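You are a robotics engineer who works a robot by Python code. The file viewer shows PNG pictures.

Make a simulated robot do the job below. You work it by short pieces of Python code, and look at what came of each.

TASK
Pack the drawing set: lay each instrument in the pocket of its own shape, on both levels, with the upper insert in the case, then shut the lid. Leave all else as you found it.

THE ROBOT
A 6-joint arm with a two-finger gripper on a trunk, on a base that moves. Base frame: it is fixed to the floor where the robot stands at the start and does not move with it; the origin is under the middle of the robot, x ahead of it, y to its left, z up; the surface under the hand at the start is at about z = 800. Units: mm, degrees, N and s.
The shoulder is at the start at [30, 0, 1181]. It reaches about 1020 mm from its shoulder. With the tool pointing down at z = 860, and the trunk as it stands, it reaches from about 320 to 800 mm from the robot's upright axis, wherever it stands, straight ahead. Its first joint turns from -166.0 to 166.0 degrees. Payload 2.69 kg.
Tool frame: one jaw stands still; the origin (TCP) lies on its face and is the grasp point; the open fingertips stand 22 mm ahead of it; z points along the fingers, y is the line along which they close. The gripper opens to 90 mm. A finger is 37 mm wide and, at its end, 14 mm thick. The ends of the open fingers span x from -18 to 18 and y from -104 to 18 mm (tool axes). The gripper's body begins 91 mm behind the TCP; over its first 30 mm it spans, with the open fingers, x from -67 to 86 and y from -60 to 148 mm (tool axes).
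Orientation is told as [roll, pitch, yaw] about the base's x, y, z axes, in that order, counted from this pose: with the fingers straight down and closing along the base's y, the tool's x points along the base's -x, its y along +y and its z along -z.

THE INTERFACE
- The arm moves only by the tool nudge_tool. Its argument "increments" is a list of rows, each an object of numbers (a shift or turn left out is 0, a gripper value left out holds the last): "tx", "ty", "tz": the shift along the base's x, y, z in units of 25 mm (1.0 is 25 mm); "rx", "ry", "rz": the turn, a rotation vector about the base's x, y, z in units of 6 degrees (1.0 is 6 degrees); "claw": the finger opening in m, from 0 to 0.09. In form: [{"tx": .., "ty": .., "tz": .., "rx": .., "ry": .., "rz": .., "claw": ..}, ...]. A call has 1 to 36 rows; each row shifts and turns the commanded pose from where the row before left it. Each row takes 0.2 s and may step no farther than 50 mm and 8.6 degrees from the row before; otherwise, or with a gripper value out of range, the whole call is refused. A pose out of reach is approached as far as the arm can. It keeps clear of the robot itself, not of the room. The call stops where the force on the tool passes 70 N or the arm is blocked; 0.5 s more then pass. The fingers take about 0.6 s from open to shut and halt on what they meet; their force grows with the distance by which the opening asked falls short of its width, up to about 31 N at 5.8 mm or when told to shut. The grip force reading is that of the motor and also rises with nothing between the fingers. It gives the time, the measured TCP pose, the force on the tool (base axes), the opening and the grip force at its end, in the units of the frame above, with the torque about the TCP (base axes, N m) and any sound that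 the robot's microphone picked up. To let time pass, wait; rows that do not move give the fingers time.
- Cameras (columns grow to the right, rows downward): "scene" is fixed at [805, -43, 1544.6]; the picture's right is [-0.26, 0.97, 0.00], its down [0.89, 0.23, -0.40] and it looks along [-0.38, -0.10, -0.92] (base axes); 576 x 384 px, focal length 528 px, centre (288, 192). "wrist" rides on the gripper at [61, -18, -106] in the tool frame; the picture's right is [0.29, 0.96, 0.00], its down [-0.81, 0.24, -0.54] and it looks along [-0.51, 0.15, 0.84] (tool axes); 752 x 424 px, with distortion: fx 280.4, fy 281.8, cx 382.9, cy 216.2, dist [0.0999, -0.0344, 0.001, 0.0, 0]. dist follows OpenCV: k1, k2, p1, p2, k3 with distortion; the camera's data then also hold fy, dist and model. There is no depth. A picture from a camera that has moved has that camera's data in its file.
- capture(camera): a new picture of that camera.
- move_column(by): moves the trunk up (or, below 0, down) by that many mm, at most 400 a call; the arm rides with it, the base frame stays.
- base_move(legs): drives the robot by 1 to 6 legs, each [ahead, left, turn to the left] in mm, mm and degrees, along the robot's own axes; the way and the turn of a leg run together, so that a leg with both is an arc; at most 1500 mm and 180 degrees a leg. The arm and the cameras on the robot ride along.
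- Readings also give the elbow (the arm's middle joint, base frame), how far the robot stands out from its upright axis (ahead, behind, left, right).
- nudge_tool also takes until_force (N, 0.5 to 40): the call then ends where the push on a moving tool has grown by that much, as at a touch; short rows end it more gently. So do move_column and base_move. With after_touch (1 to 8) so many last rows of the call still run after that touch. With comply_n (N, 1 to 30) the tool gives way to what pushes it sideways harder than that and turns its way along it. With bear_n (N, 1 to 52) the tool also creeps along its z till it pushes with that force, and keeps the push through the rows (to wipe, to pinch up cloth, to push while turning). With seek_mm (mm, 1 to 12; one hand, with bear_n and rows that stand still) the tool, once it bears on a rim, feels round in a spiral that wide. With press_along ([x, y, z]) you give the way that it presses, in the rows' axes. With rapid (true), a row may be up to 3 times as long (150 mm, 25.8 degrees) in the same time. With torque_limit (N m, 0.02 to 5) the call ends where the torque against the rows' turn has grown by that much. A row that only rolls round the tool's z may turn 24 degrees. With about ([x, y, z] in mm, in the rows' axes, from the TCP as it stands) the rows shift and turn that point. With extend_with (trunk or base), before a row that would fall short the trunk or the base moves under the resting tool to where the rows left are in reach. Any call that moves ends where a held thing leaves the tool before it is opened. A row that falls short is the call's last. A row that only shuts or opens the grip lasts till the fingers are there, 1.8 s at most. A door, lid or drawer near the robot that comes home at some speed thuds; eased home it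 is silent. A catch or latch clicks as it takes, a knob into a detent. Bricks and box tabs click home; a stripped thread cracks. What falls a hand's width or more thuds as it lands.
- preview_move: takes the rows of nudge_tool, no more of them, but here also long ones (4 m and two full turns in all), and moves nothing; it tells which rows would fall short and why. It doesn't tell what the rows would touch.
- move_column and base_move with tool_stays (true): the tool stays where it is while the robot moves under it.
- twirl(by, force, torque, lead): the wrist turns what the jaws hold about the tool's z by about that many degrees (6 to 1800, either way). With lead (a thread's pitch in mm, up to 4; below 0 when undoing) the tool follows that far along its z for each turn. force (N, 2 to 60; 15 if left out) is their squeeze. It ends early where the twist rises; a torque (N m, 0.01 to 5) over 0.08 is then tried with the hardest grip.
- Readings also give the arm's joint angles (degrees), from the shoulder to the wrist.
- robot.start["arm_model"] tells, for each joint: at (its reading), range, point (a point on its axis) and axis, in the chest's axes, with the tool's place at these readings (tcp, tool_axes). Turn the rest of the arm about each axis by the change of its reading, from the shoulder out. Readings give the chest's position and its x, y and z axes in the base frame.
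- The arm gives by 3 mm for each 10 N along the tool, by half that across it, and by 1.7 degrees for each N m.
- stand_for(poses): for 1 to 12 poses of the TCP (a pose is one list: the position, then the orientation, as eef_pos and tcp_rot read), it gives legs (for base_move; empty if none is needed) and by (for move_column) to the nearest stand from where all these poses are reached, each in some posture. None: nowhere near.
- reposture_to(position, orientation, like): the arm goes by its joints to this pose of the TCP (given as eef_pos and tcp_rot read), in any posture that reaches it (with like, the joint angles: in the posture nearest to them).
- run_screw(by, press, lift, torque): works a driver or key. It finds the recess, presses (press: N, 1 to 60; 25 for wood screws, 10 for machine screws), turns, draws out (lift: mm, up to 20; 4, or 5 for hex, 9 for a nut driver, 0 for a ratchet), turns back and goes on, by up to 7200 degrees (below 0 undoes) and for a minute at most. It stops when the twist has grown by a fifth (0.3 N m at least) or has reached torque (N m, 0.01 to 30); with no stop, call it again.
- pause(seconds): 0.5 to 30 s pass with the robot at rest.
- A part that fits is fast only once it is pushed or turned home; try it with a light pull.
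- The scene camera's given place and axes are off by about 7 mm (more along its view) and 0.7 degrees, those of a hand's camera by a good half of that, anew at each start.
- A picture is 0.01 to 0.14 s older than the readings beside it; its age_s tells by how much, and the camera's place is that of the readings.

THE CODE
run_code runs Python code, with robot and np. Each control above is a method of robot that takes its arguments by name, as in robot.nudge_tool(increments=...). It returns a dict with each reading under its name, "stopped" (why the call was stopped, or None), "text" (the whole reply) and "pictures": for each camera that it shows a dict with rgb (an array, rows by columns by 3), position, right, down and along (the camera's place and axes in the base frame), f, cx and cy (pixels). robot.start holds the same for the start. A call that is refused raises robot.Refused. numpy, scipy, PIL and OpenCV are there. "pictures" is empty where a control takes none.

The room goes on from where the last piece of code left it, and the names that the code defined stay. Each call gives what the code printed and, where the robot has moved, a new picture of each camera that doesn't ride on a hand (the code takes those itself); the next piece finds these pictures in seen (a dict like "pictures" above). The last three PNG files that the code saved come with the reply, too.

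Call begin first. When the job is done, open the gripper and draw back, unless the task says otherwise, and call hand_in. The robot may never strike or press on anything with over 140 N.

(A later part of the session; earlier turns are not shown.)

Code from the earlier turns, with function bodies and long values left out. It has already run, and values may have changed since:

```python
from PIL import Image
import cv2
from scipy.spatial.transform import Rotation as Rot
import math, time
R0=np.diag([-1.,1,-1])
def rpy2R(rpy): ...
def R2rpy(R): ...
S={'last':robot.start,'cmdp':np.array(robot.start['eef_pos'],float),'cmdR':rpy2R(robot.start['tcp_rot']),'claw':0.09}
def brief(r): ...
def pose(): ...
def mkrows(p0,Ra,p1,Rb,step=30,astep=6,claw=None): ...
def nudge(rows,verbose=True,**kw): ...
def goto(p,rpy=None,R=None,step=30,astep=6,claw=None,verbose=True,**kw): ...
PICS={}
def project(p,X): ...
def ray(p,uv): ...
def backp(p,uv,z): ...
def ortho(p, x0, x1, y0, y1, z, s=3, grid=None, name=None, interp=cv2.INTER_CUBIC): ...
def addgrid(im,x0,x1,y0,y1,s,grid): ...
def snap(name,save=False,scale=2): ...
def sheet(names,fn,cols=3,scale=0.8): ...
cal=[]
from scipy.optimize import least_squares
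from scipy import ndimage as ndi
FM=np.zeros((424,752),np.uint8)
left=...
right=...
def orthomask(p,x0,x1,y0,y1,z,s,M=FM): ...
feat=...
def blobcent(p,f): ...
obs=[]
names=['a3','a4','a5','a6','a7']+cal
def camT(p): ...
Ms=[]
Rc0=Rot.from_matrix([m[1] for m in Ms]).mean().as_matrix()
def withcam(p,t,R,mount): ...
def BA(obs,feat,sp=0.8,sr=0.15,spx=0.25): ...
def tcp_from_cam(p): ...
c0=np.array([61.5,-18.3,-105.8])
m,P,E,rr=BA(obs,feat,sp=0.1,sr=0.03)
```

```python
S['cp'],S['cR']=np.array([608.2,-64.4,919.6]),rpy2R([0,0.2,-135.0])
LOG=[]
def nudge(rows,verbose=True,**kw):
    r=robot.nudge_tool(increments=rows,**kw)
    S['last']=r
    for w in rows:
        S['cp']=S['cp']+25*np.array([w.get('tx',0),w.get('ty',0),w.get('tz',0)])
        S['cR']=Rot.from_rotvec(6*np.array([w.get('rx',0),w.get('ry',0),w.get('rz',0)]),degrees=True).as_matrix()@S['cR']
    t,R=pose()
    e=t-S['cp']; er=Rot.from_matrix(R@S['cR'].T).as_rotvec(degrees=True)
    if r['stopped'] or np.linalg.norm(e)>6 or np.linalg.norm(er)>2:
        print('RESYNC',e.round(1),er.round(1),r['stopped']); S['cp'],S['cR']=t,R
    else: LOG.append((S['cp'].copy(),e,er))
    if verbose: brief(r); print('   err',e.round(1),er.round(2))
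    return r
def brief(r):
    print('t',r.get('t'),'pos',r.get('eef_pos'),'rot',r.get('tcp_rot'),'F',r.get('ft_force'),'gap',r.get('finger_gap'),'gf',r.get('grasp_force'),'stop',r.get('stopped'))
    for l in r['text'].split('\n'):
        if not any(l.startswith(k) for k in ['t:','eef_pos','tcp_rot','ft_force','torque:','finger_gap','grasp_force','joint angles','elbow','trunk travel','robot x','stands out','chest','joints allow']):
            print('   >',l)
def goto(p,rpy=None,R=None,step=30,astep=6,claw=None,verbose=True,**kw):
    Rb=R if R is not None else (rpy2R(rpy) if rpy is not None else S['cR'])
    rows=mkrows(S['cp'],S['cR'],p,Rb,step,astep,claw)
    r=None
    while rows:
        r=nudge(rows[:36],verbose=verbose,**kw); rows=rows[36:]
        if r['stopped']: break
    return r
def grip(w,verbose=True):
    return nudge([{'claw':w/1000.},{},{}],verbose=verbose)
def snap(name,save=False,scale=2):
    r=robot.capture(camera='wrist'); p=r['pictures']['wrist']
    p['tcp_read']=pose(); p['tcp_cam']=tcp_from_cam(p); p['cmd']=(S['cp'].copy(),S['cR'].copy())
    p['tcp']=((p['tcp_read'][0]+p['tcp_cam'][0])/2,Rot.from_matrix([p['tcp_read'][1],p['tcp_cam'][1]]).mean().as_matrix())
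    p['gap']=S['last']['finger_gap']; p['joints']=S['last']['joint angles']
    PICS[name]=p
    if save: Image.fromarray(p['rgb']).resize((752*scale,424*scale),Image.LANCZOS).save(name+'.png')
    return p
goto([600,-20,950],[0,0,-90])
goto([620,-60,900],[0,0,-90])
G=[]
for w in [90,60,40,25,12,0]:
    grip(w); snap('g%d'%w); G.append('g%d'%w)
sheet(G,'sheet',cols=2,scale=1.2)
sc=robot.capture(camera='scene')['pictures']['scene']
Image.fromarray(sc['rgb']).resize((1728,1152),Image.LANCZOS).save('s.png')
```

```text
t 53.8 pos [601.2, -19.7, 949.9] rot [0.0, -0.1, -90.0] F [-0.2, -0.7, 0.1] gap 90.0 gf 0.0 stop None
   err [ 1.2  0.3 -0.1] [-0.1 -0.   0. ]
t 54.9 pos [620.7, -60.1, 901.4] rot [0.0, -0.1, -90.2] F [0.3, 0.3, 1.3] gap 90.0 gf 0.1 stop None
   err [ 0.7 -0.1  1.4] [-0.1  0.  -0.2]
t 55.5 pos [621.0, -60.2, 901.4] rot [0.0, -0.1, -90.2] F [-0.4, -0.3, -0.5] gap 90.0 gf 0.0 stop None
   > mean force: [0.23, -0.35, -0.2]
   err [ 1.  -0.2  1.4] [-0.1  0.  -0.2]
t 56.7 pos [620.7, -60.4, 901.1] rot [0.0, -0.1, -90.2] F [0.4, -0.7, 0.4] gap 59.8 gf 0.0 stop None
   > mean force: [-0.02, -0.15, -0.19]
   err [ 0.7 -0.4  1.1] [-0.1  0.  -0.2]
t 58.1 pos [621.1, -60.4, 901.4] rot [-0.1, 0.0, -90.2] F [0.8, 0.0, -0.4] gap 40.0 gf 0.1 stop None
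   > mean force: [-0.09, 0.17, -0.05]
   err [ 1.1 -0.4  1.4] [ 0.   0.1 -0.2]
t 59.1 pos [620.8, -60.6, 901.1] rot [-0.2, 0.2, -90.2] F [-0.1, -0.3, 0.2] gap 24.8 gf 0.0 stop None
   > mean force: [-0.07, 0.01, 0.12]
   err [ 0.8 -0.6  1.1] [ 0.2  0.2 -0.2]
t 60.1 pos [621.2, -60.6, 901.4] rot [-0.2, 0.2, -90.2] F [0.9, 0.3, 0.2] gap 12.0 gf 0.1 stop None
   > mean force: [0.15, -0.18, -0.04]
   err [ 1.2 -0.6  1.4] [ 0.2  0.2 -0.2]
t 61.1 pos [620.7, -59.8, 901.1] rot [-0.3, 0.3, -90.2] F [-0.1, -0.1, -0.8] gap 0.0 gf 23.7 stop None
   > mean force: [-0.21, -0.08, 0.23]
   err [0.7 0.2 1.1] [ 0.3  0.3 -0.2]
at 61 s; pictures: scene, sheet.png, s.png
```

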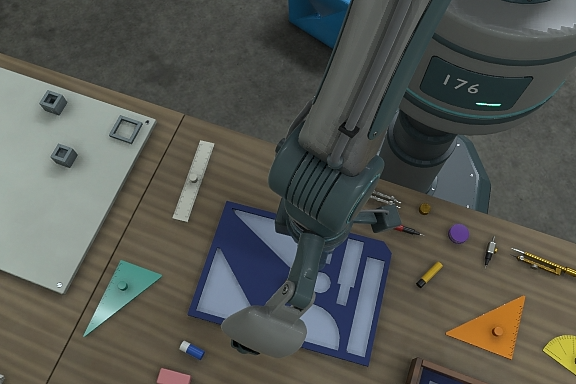

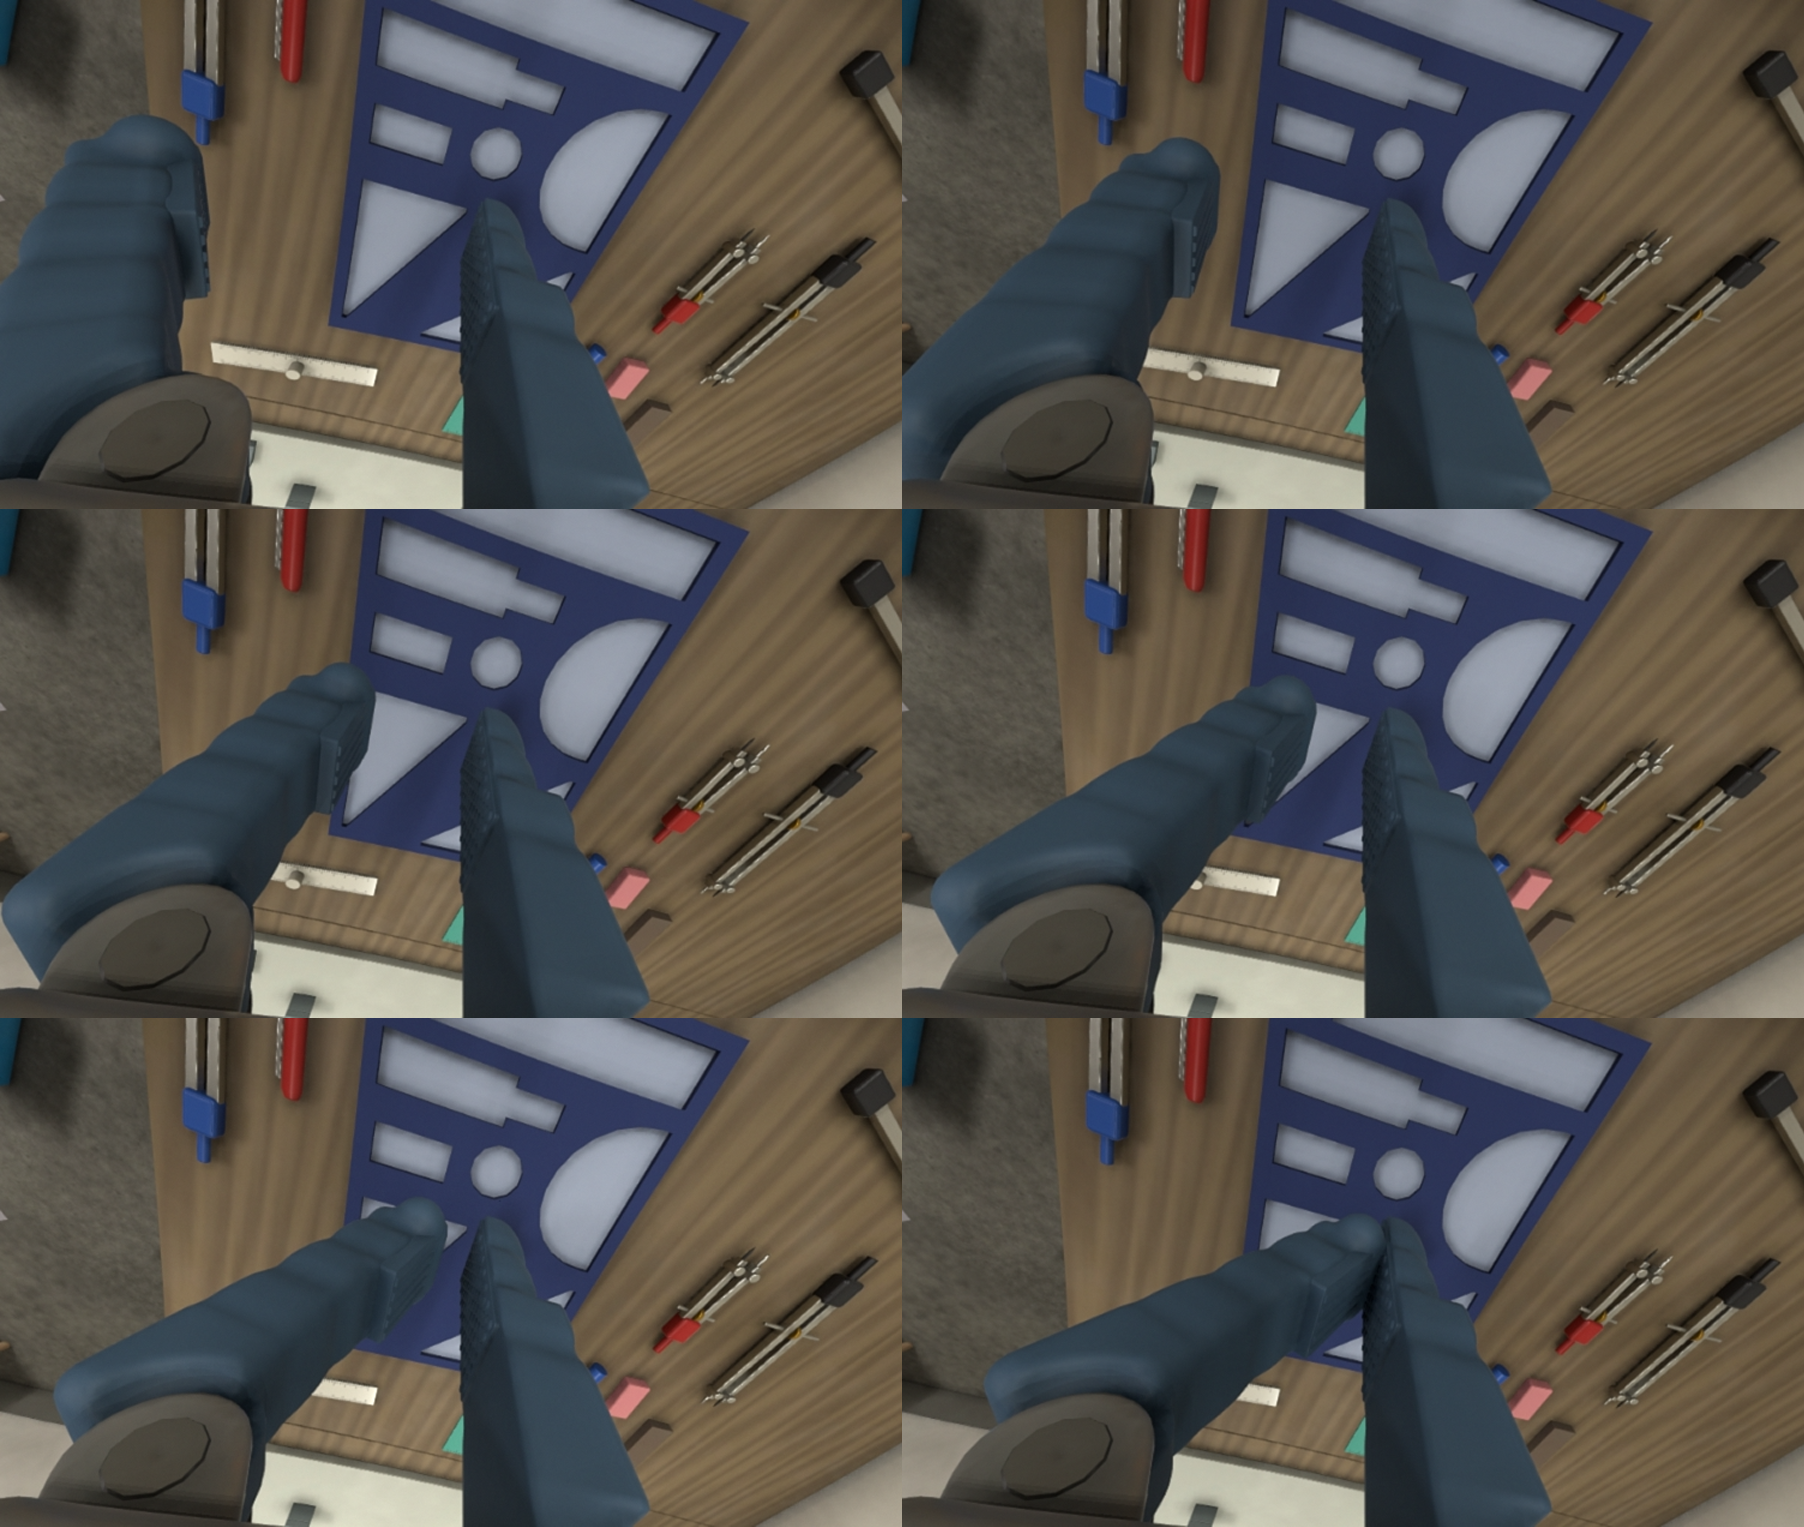

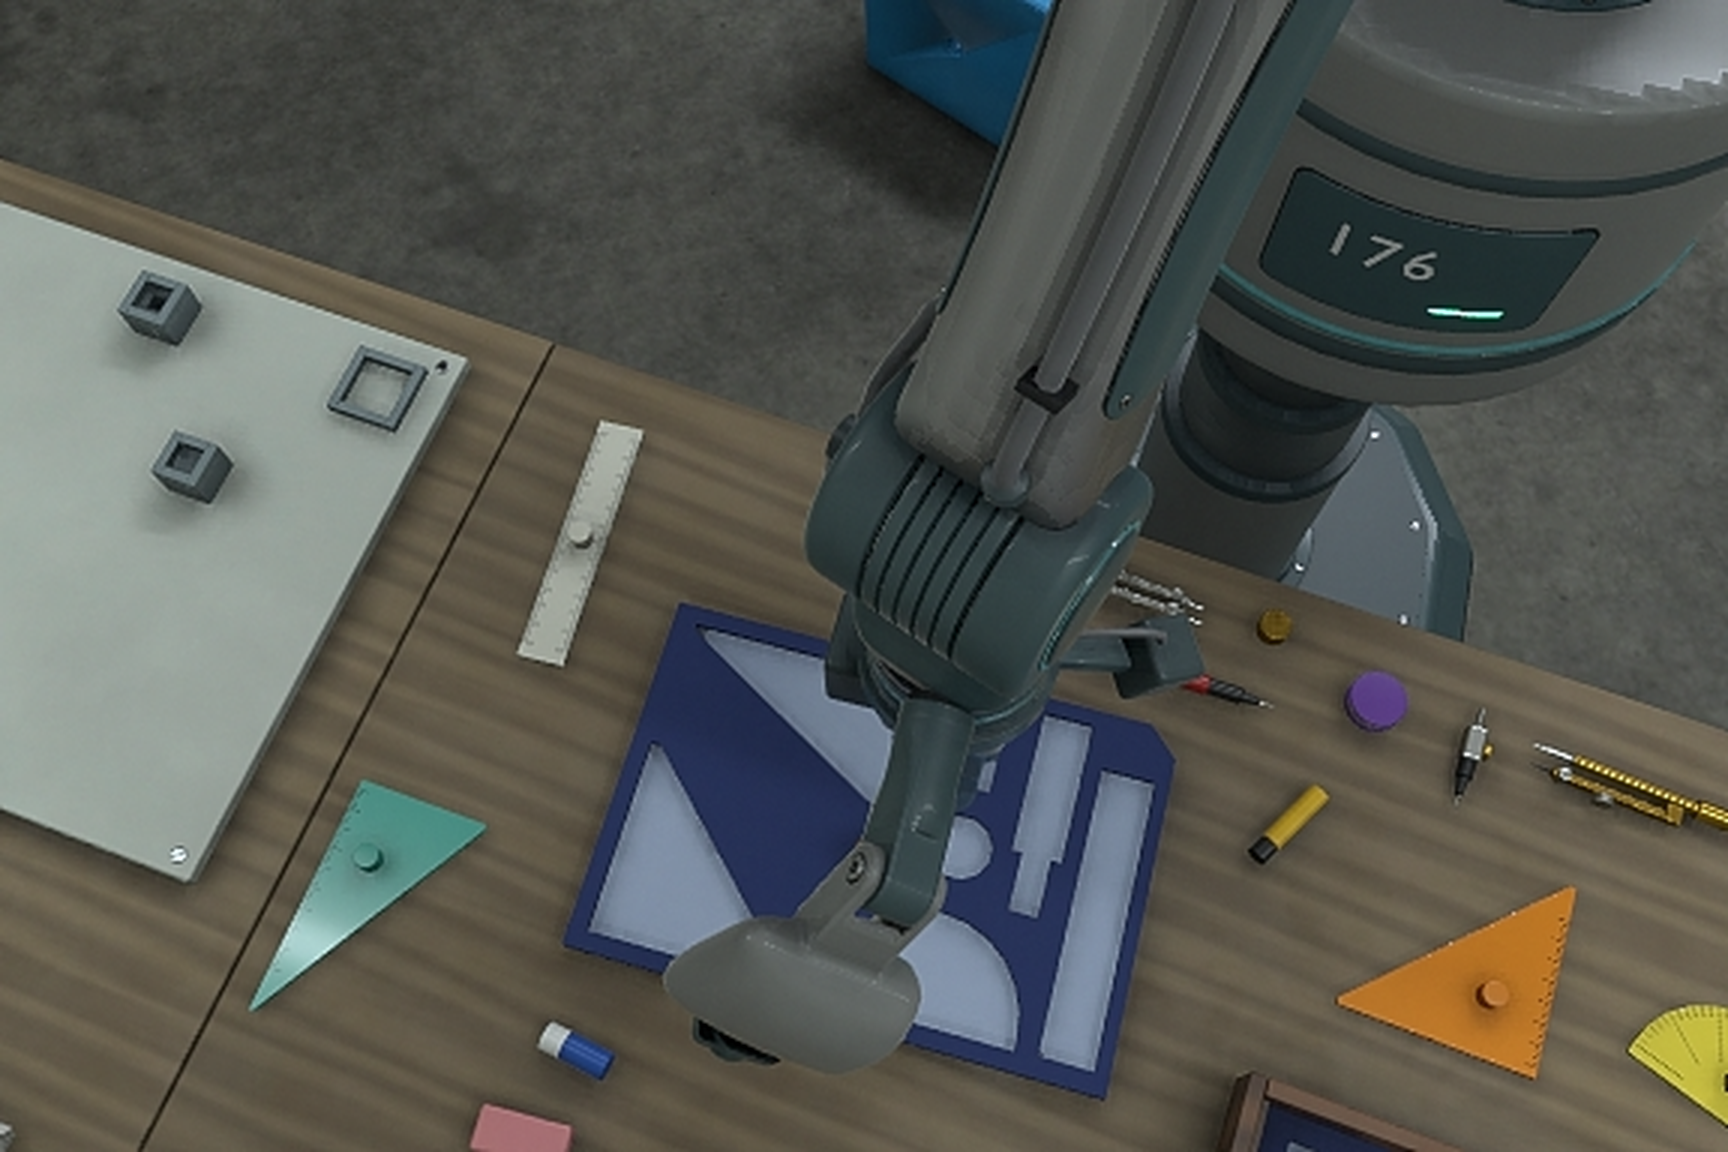

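```python
goto([640,-60,1050],[0,0,0],claw=0.015)
rows=mkrows(S['cp'],S['cR'],[730,-50,1300],rpy2R([0,-70,0]))
print(robot.preview_move(increments=rows)['text'])
```

```text
t 64.6 pos [640.2, -59.4, 1048.1] rot [0.1, 0.0, 0.0] F [-0.5, 0.3, -0.3] gap 14.6 gf 0.0 stop None
   err [ 0.2  0.6 -1.9] [0.1 0.  0. ]
every row is in reach
at 65 s; pictures: scene
```

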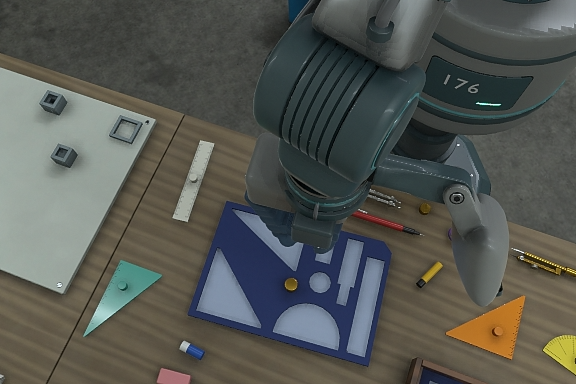

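```python
goto([640,-25,1060],[0,0,-15.2])
r=goto([730,-50,1290],[0,-70,-15.2]); print(r['joint angles'])
SC={}
for w in [30,15,0]:
    grip(w); sc=robot.capture(camera='scene')['pictures']['scene']; sc['tcp']=pose(); SC[w]=sc
def toolview(p,t,R,y0,y1,z0,z1,x=0,s=5):
    ys=y0+(np.arange(int((y1-y0)*s))+.5)/s; zs=z0+(np.arange(int((z1-z0)*s))+.5)/s
    Z,Y=np.meshgrid(zs,ys,indexing='ij')
    X=np.stack([np.full_like(Y,x),Y,Z],-1)@R.T+t
    uv=np.nan_to_num(project(p,X),nan=-100).astype(np.float32)
    im=cv2.remap(np.ascontiguousarray(p['rgb']),uv[...,0],uv[...,1],cv2.INTER_CUBIC)
    im=(255*(im/255.)**0.7).astype(np.uint8)
    return addgrid(im,z0,z1,y0,y1,s,10)
Image.fromarray(np.hstack([toolview(SC[w],*SC[w]['tcp'],-70,50,-100,40,x=5) for w in SC])).save('jaw.png')
```

```text
t 65.6 pos [640.7, -23.6, 1058.9] rot [-0.1, 0.2, -15.1] F [0.2, 0.2, -0.2] gap 14.6 gf 0.0 stop None
   err [ 0.7  1.4 -1.1] [-0.04  0.22  0.1 ]
RESYNC [-24.2   9.7 -64.1] [ 5.  19.3  0. ] None
t 67.8 pos [705.8, -40.3, 1225.9] rot [-0.4, -50.1, -14.8] F [0.2, -0.8, 0.0] gap 14.6 gf 0.1 stop None
   > out of reach, approached as far as the arm can: row 9 (row 9: the arm can't take that pose from this posture; short by 7.0 mm and 2.0 degrees)
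   err [-24.2   9.7 -64.1] [ 4.96 19.27  0.05]
[15.7, 2.3, 0.0, 126.7, 12.2, 0.8, -12.8]
t 68.7 pos [705.9, -39.8, 1225.6] rot [-0.5, -50.0, -14.9] F [-0.1, -0.7, 0.1] gap 30.1 gf 0.0 stop None
   > mean force: [0.07, 0.02, -0.36]
   err [ 0.1  0.5 -0.3] [-0.04  0.11 -0.18]
t 69.7 pos [705.5, -40.1, 1226.2] rot [-0.5, -50.0, -14.9] F [-0.4, 1.0, 0.5] gap 14.7 gf 0.2 stop None
   > mean force: [-0.04, 0.06, -0.12]
   err [-0.3  0.2  0.3] [-0.04  0.11 -0.18]
t 70.7 pos [705.1, -40.4, 1226.1] rot [-0.4, -49.8, -14.9] F [-0.2, 0.5, 0.4] gap 0.0 gf 23.8 stop None
   > mean force: [-0.06, -0.05, 0.28]
   err [-0.7 -0.1  0.2] [ 0.08  0.29 -0.1 ]
at 71 s; pictures: scene, jaw.png
```

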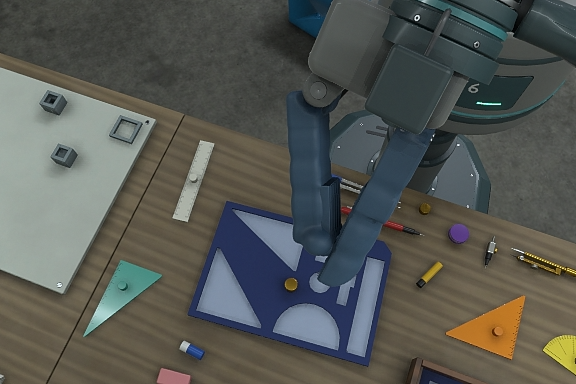

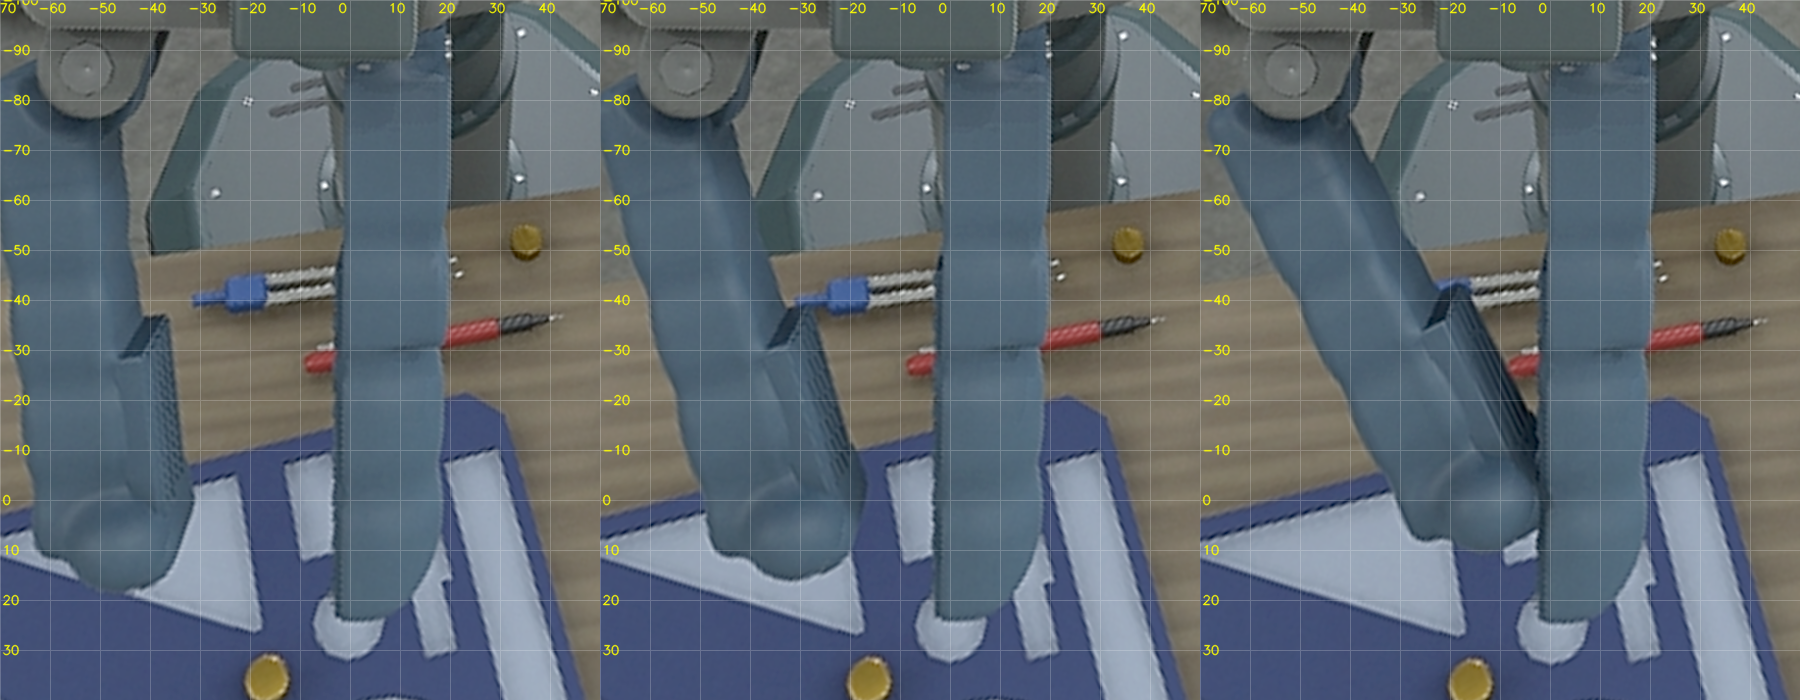

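```python
def column(by,**kw):
    r=robot.move_column(by=by,**kw); S['last']=r; S['cp'],S['cR']=pose(); brief(r); return r
goto([690,-38,1200],[0,-40,-15.2],claw=0.03)
column(-150)
r=goto([725,-47,1300],[0,-62,-15.2]); print(r['joint angles'])
r=goto([725,-47,1320],[0,-70,-15.2]); print(r['joint angles'])
SC={}
for w in [50,30,20,12,6,0]:
    grip(w,verbose=False); sc=robot.capture(camera='scene')['pictures']['scene']; sc['tcp']=pose(); SC[w]=sc
ims=[toolview(SC[w],*SC[w]['tcp'],-80,40,-60,40,x=0) for w in SC]
Image.fromarray(np.vstack([np.hstack(ims[:3]),np.hstack(ims[3:])])).save('jaw.png')
```

```text
t 71.6 pos [688.9, -39.1, 1198.7] rot [-0.4, -39.8, -15.1] F [0.6, 0.3, 0.2] gap 30.1 gf 0.0 stop None
   err [-1.1 -1.1 -1.3] [-0.24  0.27 -0.16]
t 73.9 pos [688.3, -38.4, 1049.6] rot [-0.2, -40.0, -15.2] F [0.7, -0.2, -0.6] gap 30.1 gf 0.0 stop None
t 76.2 pos [726.5, -47.9, 1301.8] rot [0.3, -61.8, -15.9] F [0.0, 0.4, 0.5] gap 30.1 gf 0.0 stop None
   err [ 1.5 -0.9  1.8] [ 0.19  0.15 -0.44]
[16.0, -6.7, 0.0, 106.3, 2.0, 18.5, -2.0]
t 77.0 pos [727.2, -47.3, 1321.8] rot [0.8, -69.9, -16.2] F [-0.5, -0.8, -0.7] gap 30.1 gf 0.1 stop None
   err [ 2.2 -0.3  1.8] [ 0.29  0.02 -0.25]
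[16.0, -8.6, 0.0, 109.8, 5.0, 8.9, -4.9]
at 83 s; pictures: scene, jaw.png
```

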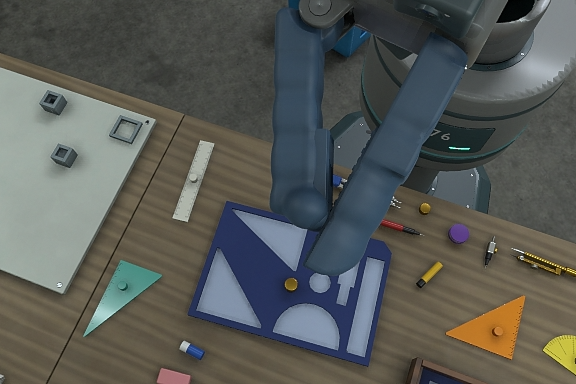

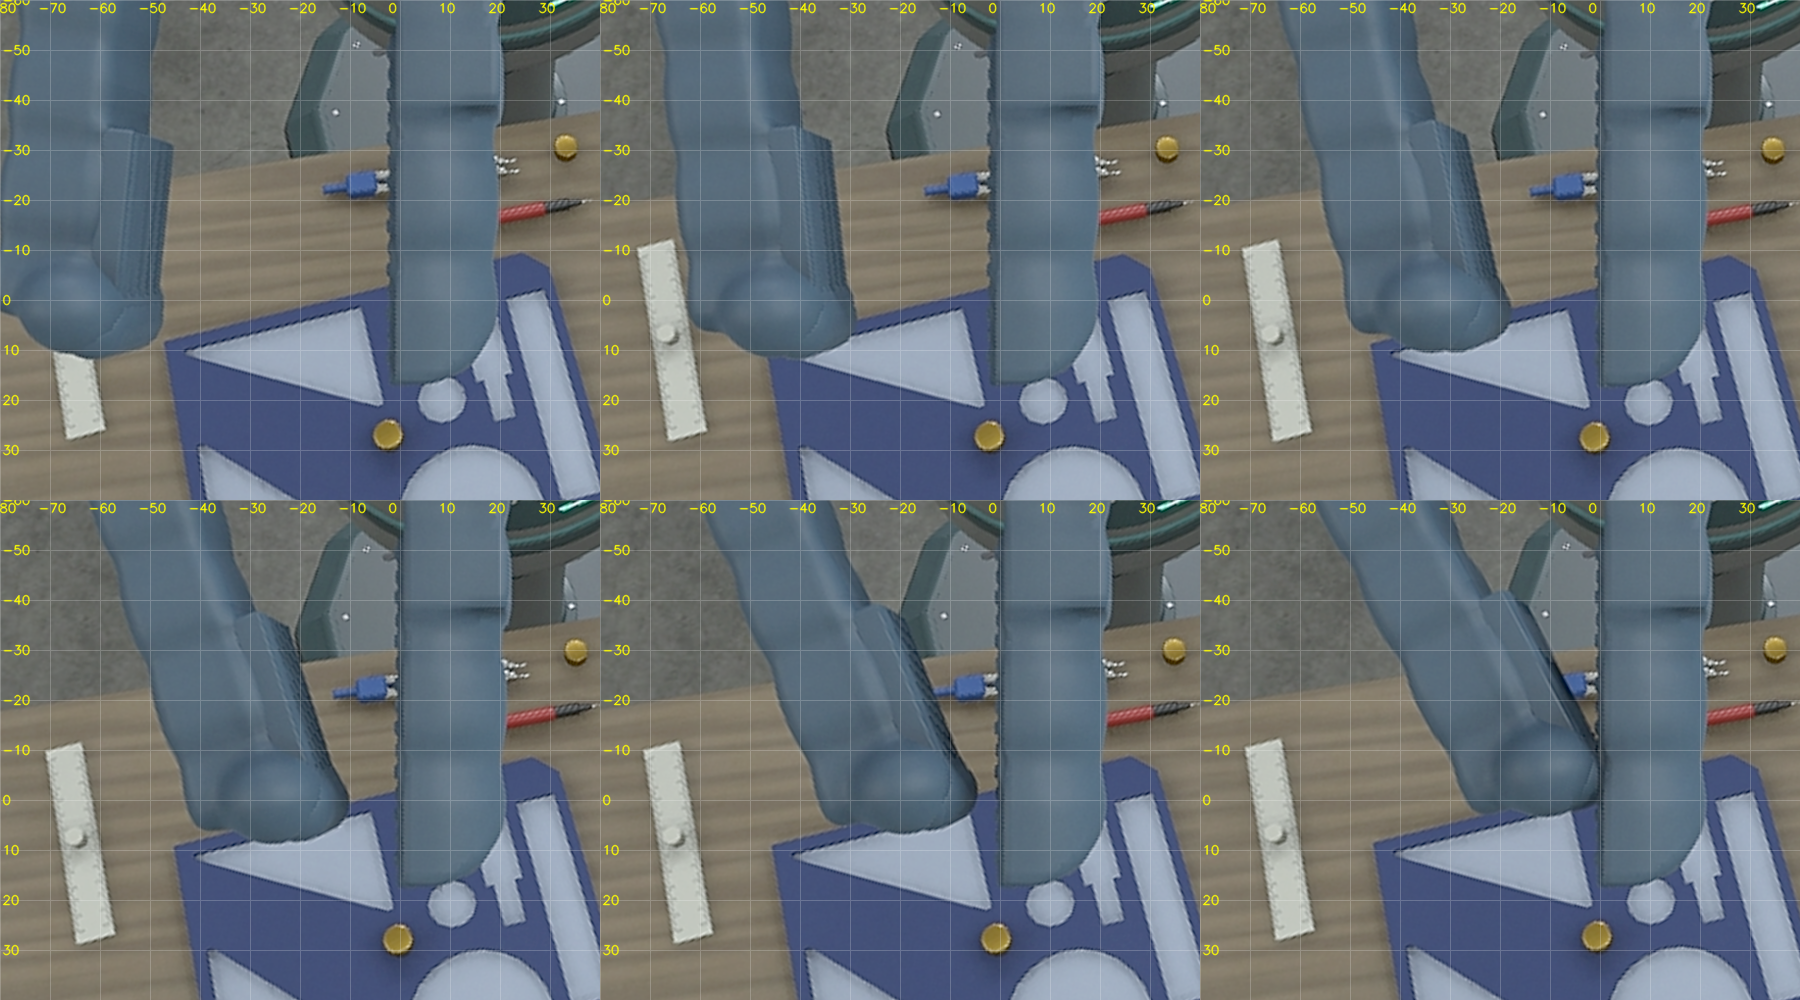

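```python
goto([700,-42,1240],[0,-55,-15.2],verbose=False)
r=goto([660,-30,1080],[0,-10,-15.2]); print(r['joint angles'])
column(100)
r=goto([572,425,1000],[0,0,0]); print(r['joint angles'])
r=goto([572,425,850],[0,0,0]); print(r['joint angles'])
snap('t0',save=True)
def touch(dz=-30,step=1.0,f=2.0,d=None,verbose=False):
    d=np.array([0,0,np.sign(dz)]) if d is None else np.array(d)/np.linalg.norm(d)
    n=int(abs(dz)/step); r=None
    while n>0:
        k=min(n,36); n-=k
        rows=[dict(tx=float(d[0]*step/25),ty=float(d[1]*step/25),tz=float(d[2]*step/25)) for _ in range(k)]
        r=nudge(rows,verbose=verbose,until_force=f)
        if r['stopped']: break
    return r
r=touch(-36); print(r['text'])
r=robot.pause(seconds=0.6); brief(r)
```

```text
t 86.2 pos [661.0, -29.9, 1080.1] rot [0.0, -10.1, -15.2] F [-0.6, -0.2, 0.2] gap 0.0 gf 24.0 stop None
   err [1.  0.1 0.1] [-0.03 -0.1   0.  ]
[15.9, 9.5, 0.0, 103.3, 0.2, 57.0, -0.9]
t 87.9 pos [660.8, -29.4, 1179.2] rot [0.0, -10.1, -15.2] F [-0.6, -0.3, -0.1] gap 0.0 gf 23.9 stop None
t 91.8 pos [570.8, 427.3, 1002.4] rot [-0.4, -0.1, 0.0] F [0.6, -0.5, -0.2] gap 0.0 gf 23.8 stop None
   err [-1.2  2.3  2.4] [-0.4 -0.1 -0. ]
[-38.5, 26.2, 0.0, 108.4, -0.6, 45.5, 38.8]
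t 94.2 pos [571.4, 424.3, 852.0] rot [-0.1, 0.0, 0.1] F [0.7, 0.0, -0.2] gap 0.0 gf 23.9 stop None
   err [-0.6 -0.7  2. ] [-0.1 -0.   0.1]
[-38.1, 41.9, 0.0, 110.6, -0.2, 27.6, 38.3]
RESYNC [ 2.3 -0.6  8. ] [-0.1 -0.   0.1] stopped in row 33: the force on the tool changed by as much as was asked; the commanded pose now lies on the row's line, as far along as the tool got
t: 101.3
eef_pos: [574.3, 424.4, 822.0]
tcp_rot: [-0.1, 0.0, 0.1]
ft_force: [-1.5, 0.9, 0.4]
torque: [0.04, -0.01, -0.01]
finger_gap: 0.0
grasp_force: 23.9
joint angles: [-38.1, 45.6, 0.0, 109.8, -0.2, 24.5, 38.2]
elbow: [421.5, 306.8, 1385.3]
joints allow a turn about the tool's z of: [130.0, -210.0]
trunk travel left (down, up): [-200.0, 340.0]
robot x, y, heading: [137.5, 110.5, 0.1]
stands out: [514.0, 270.0, 477.0, 270.0]
chest position: [142.7, 111.4, 1131.0]
chest axes: [[1.0, -0.0014, -0.0026], [0.0014, 1.0, -0.0019], [0.0026, 0.0019, 1.0]]
stopped in row 33: the force on the tool changed by as much as was asked; the commanded pose now lies on the row's line, as far along as the tool got
t 101.9 pos [573.3, 424.0, 820.9] rot [-0.1, 0.0, 0.1] F [-0.8, -0.7, 1.2] gap 0.0 gf 24.5 stop None
   > mean force: [-0.79, 0.52, 1.83]
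at 102 s; pictures: scene, t0.png
```

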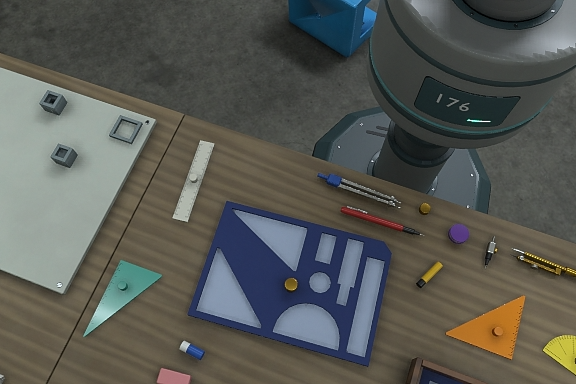

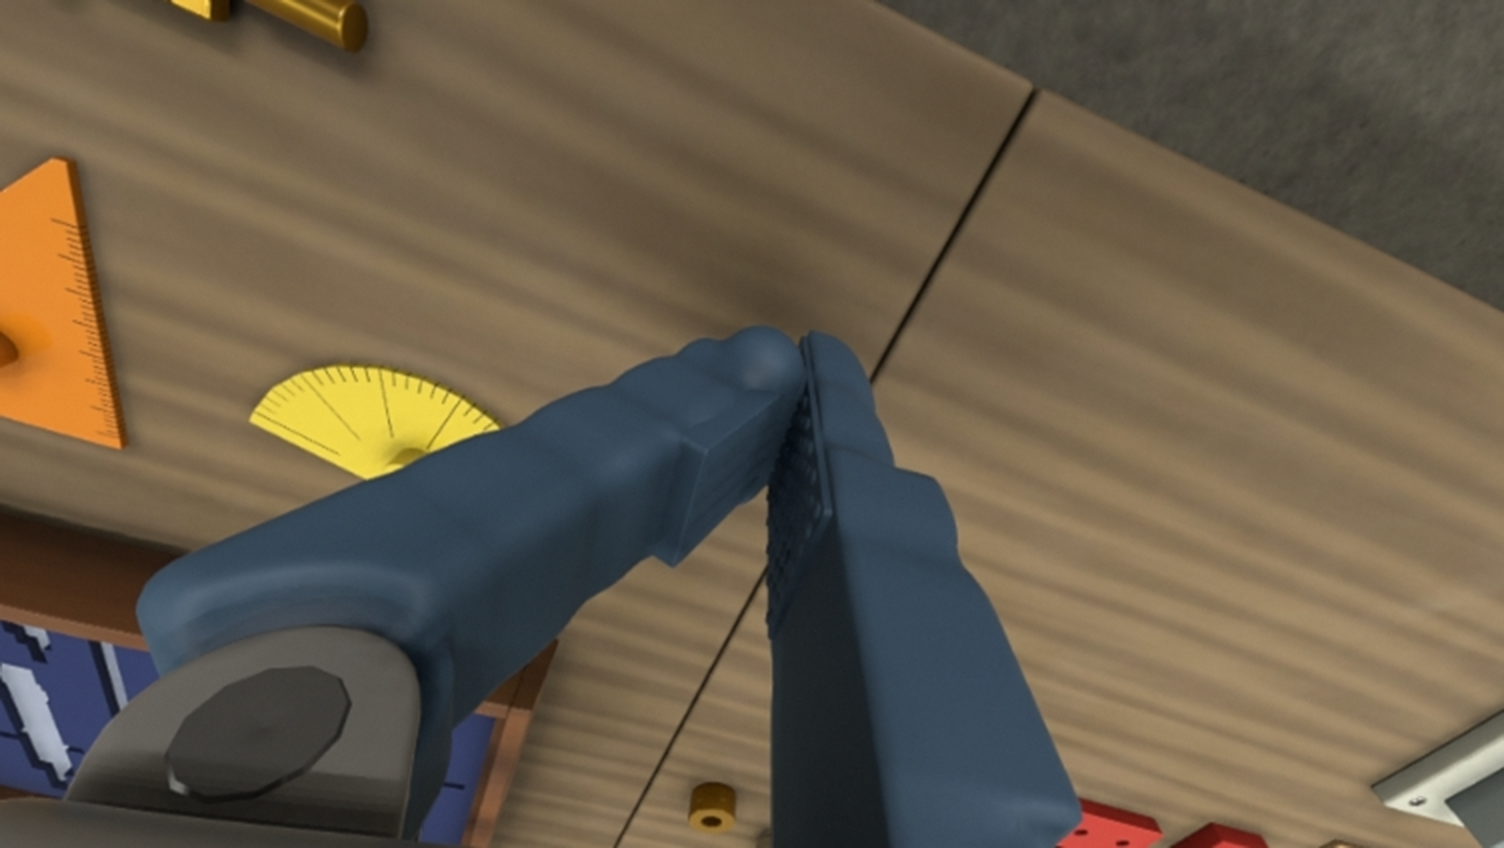

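```python
def nudge(rows,verbose=True,**kw):
    p0=S['cp'].copy(); Rstart=S['cR'].copy()
    r=robot.nudge_tool(increments=rows,**kw)
    S['last']=r
    for w in rows:
        S['cp']=S['cp']+25*np.array([w.get('tx',0),w.get('ty',0),w.get('tz',0)])
        S['cR']=Rot.from_rotvec(6*np.array([w.get('rx',0),w.get('ry',0),w.get('rz',0)]),degrees=True).as_matrix()@S['cR']
    t,R=pose()
    e=t-S['cp']; er=Rot.from_matrix(R@S['cR'].T).as_rotvec(degrees=True)
    if r['stopped'] and 'row\'s line' in r['stopped'] and np.allclose(Rstart,S['cR']) and np.linalg.norm(S['cp']-p0)>0:
        d=(S['cp']-p0)/np.linalg.norm(S['cp']-p0); S['cp']=p0+d*((t-p0)@d)
    elif r['stopped'] or np.linalg.norm(e)>7 or np.linalg.norm(er)>2.5:
        print('RESYNC',e.round(1),er.round(1),r['stopped']); S['cp'],S['cR']=t,R
    else: LOG.append((S['cp'].copy(),e,er))
    if verbose: brief(r); print('   err',e.round(1),er.round(2))
    return r
def rest(s=0.6):
    r=robot.pause(seconds=s); S['last']=r; return r
S['cp']=np.array([572,425,821.5]); S['cR']=rpy2R([0,0,0])
goto([572,425,845],verbose=False)
TT=[]
for g,phi in [(12,10),(12,20),(12,30),(12,40),(30,30),(30,18),(55,8),(55,18),(1,38)]:
    z0=max(23,g*math.sin(math.radians(phi))*1.0+25*math.sin(math.radians(phi))+20)+806
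    goto([572,425,max(z0,850)],verbose=False)
    goto([572,425,z0],[phi,0,0],claw=g/1000,verbose=False); grip(g,verbose=False)
    r=touch(-36,f=2.5); r2=rest()
    print(g,phi,'z',r['eef_pos'][2],r2['eef_pos'][2],'rot',r2['tcp_rot'],'F',r2['mean force'],'T',r2['torque'],'gap',r2['finger_gap'],bool(r['stopped']))
    TT.append((g,phi,r2))
    goto(S['cp']+[0,0,10],verbose=False)
```

```text
12 10 z 821.3 821.3 rot [9.8, 0.1, 0.0] F [-0.86, 1.39, 1.55] T [0.04, 0.02, -0.02] gap 12.2 True
12 20 z 821.0 821.0 rot [19.8, 0.2, 0.1] F [-0.68, 0.75, 1.14] T [-0.03, -0.01, -0.02] gap 12.2 True
12 30 z 824.3 824.3 rot [29.8, 0.1, 0.1] F [-0.81, 0.74, 1.49] T [-0.02, -0.02, -0.02] gap 11.4 True
12 40 z 826.6 827.1 rot [39.9, -0.1, 0.3] F [0.36, 0.03, 0.94] T [0.03, -0.01, 0.03] gap 12.3 True
30 30 z 834.4 834.4 rot [29.9, 0.1, 0.1] F [0.33, -0.34, 1.21] T [-0.07, -0.06, -0.01] gap 30.1 True
30 18 z 828.1 828.1 rot [17.7, 0.0, 0.1] F [-0.01, -0.56, 1.55] T [-0.07, -0.03, 0.0] gap 30.1 True
55 8 z 825.9 825.9 rot [7.9, 0.0, 0.2] F [-0.51, 0.63, 1.77] T [-0.09, -0.02, 0.02] gap 54.8 True
55 18 z 835.6 835.7 rot [17.9, 0.4, -0.1] F [-0.43, 1.15, 1.49] T [-0.07, 0.01, -0.01] gap 54.5 True
1 38 z 816.7 816.7 rot [38.0, 0.1, 0.0] F [-1.3, 1.47, 1.53] T [0.04, 0.0, 0.06] gap 0.0 True
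at 174 s; pictures: scene
```

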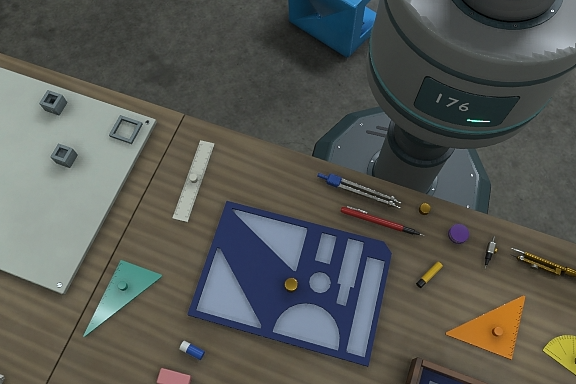

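```python
def Rg(yaw,th,ph):
    return (Rot.from_euler('z',yaw,degrees=True)*Rot.from_euler('x',ph,degrees=True)*Rot.from_euler('y',th,degrees=True)).as_matrix()@R0
goto([572,425,860],[10,0,0],verbose=False)
goto([572,440,860],verbose=False); 
for g,phi in [(90,11),(90,15),(75,8)]:
    goto([572,440,850],[phi,0,0],claw=g/1000,verbose=False); grip(g,verbose=False)
    r=touch(-36,f=2.5); r2=rest()
    print(g,phi,'z',r['eef_pos'][2],r2['eef_pos'][2],'rot',r2['tcp_rot'],'F',r2['mean force'],'T',r2['torque'],'gap',r2['finger_gap'],bool(r['stopped']))
    TT.append((g,phi,r2))
    goto(S['cp']+[0,0,10],verbose=False)
goto([572,425,950],[0,0,0],claw=0.03,verbose=False)
goto([572,400,950],[0,0,90],verbose=False)
r=goto([572,400,950],[0,0,178],verbose=False); print(r['joint angles'])
print(robot.preview_move(increments=mkrows(S['cp'],S['cR'],[572,400,830],Rg(178,45,0)))['text'])
```

```text
90 11 z 821.4 821.5 rot [10.8, 0.3, -0.1] F [-0.13, -0.26, -0.14] T [0.0, 0.01, 0.02] gap 89.4 True
90 15 z 829.7 829.9 rot [14.9, 0.0, 0.1] F [0.01, -0.23, -0.09] T [0.03, 0.0, -0.02] gap 89.4 True
75 8 z 823.0 823.0 rot [8.0, 0.1, -0.1] F [-0.08, 0.86, 1.66] T [-0.13, 0.01, -0.01] gap 74.5 True
[-35.8, 29.7, 0.0, 113.1, -0.4, 37.1, -141.9]
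every row is in reach
at 212 s; pictures: scene
```

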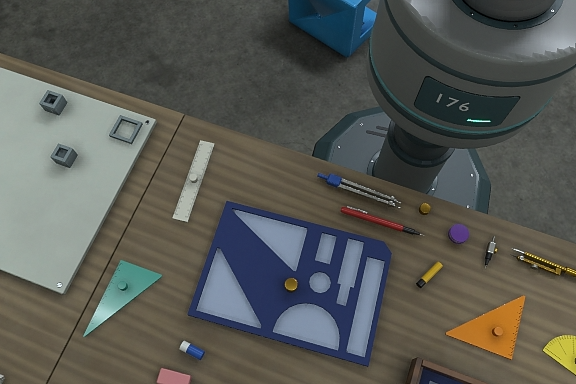

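```python
r=goto([585,400,860],R=Rg(178,45,0),claw=0.012,verbose=False); print(r['joint angles'])
for g,th,ph in [(12,45,0),(12,45,15),(12,45,24),(12,55,12)]:
    goto([585,400,845],R=Rg(178,th,ph),claw=g/1000,verbose=False)
    r=touch(-30,f=3); r2=rest()
    d=pose()[1].T@[0,0,-1]
    print(g,th,ph,'z',r['eef_pos'][2],r2['eef_pos'][2],'d',d.round(3),'fixed pred',(800+d@[-18,0,22]).round(1),'mov pred',(800+d@[-18,-25.1,14]).round(1),'F',r2['mean force'],'T',r2['torque'],'gap',r2['finger_gap'],r2['joint angles'])
    if ph==15: snap('t1',save=True)
    goto(S['cp']+[0,0,10],verbose=False)
```

```text
[-50.1, 43.3, 0.0, 131.1, -123.1, 41.7, -6.7]
12 45 0 z 827.0 827.0 d [-0.706 -0.004  0.708] fixed pred 828.3 mov pred 822.7 F [0.62, -0.86, 1.6] T [-0.03, -0.02, -0.01] gap 12.4 [-50.1, 48.6, 0.0, 129.5, -126.3, 43.9, -2.3]
12 45 15 z 824.8 824.8 d [-0.682 -0.262  0.683] fixed pred 827.3 mov pred 828.4 F [0.03, 0.73, 1.78] T [0.03, 0.06, 0.04] gap 12.2 [-53.7, 50.6, 0.0, 123.4, -104.4, 45.2, -28.9]
12 45 24 z 826.8 827.0 d [-0.645 -0.41   0.644] fixed pred 825.8 mov pred 830.9 F [0.03, 0.77, 2.24] T [0.08, 0.04, -0.01] gap 12.1 [-55.5, 52.1, 0.0, 119.5, -93.5, 48.8, -43.2]
12 55 12 z 825.0 825.0 d [-0.798 -0.213  0.564] fixed pred 826.8 mov pred 827.6 F [0.16, 0.74, 2.23] T [0.04, -0.01, 0.01] gap 12.5 [-55.6, 54.4, 0.0, 125.9, -114.2, 55.9, -14.5]
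at 242 s; pictures: scene, t1.png
```

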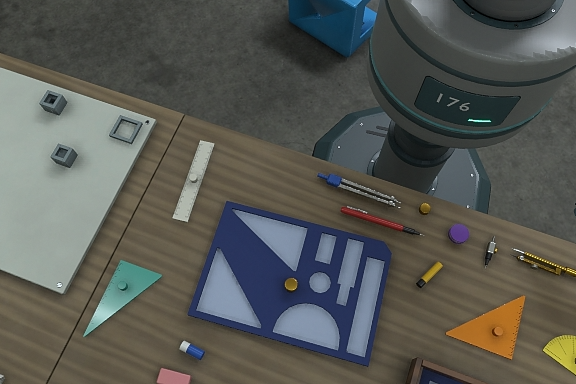

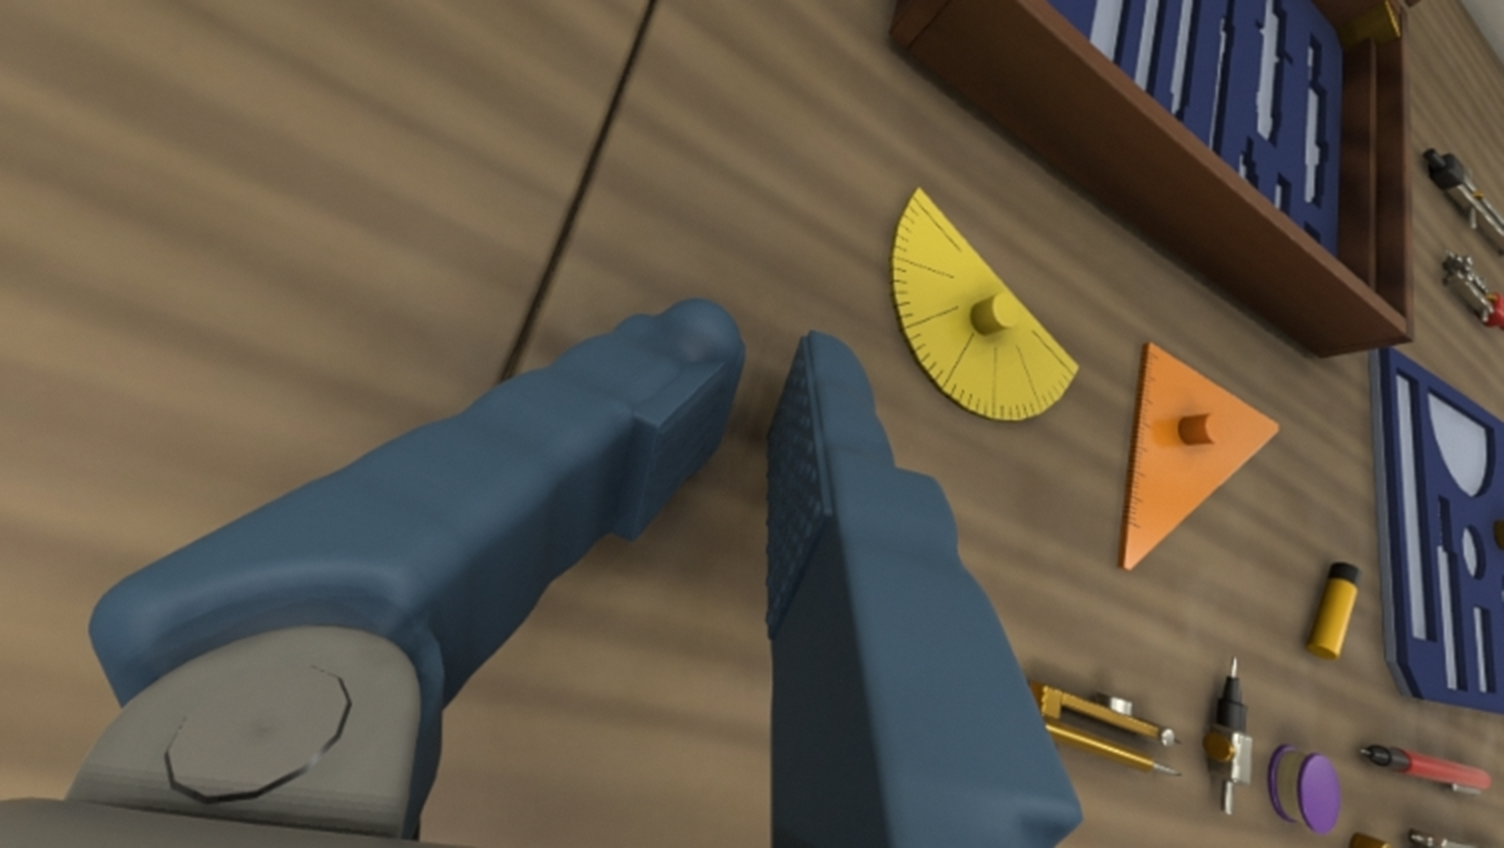

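```python
MOUNT=np.array([3.9,-4.9,-4.0,0,-0.15,0.32])
def cam(p,pose_=None):
    t,R=pose_ if pose_ is not None else p.get('best',p['tcp'])
    return withcam(p,t,R,MOUNT)
toolcam=withcam(PICS['t1'],np.zeros(3),np.eye(3),MOUNT)
for uv in [(806,335),(768,432),(830,515),(772,637)]:
    d=ray(toolcam,np.array(uv)/2-0.25)[0]; o=toolcam['position']; print(uv,(o-d*o[1]/d[1]).round(1))
goto([585,400,900],verbose=False)
goto([585,380,930],R=Rg(178,0,0),claw=0.09,verbose=False)
goto([585,350,930],[0,0,90],verbose=False)
goto([585,330,930],[0,15,0],verbose=False)
def look(x,y,name,z=870,yaw=0,pitch=15,save=False):
    R=rpy2R([0,pitch,yaw]); off=R@(c0+MOUNT[:3])
    r=goto([x-off[0],y-off[1],z],R=R,verbose=False)
    return snap(name,save=save)
L=[]
for i,(x,y) in enumerate([(520,265),(520,185),(500,110),(495,10),(500,-60),(520,-280),(700,-315),(780,-200),(850,-265),(835,-110),(830,15),(600,110),(620,200),(625,315)]):
    look(x,y,'m%d'%i,z=875); L.append('m%d'%i)
sheet(L,'sheet',cols=3,scale=0.8)
```

```text
(806, 335) [18.9  0.  12.4]
(768, 432) [-12.1   0.   17.3]
(830, 515) [ 18.    0.  -49.6]
(772, 637) [-10.2   0.  -48.5]
RESYNC [-50.3  48.6   1. ] [ 0.   0.4 -0. ] None
at 277 s; pictures: scene, sheet.png
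```

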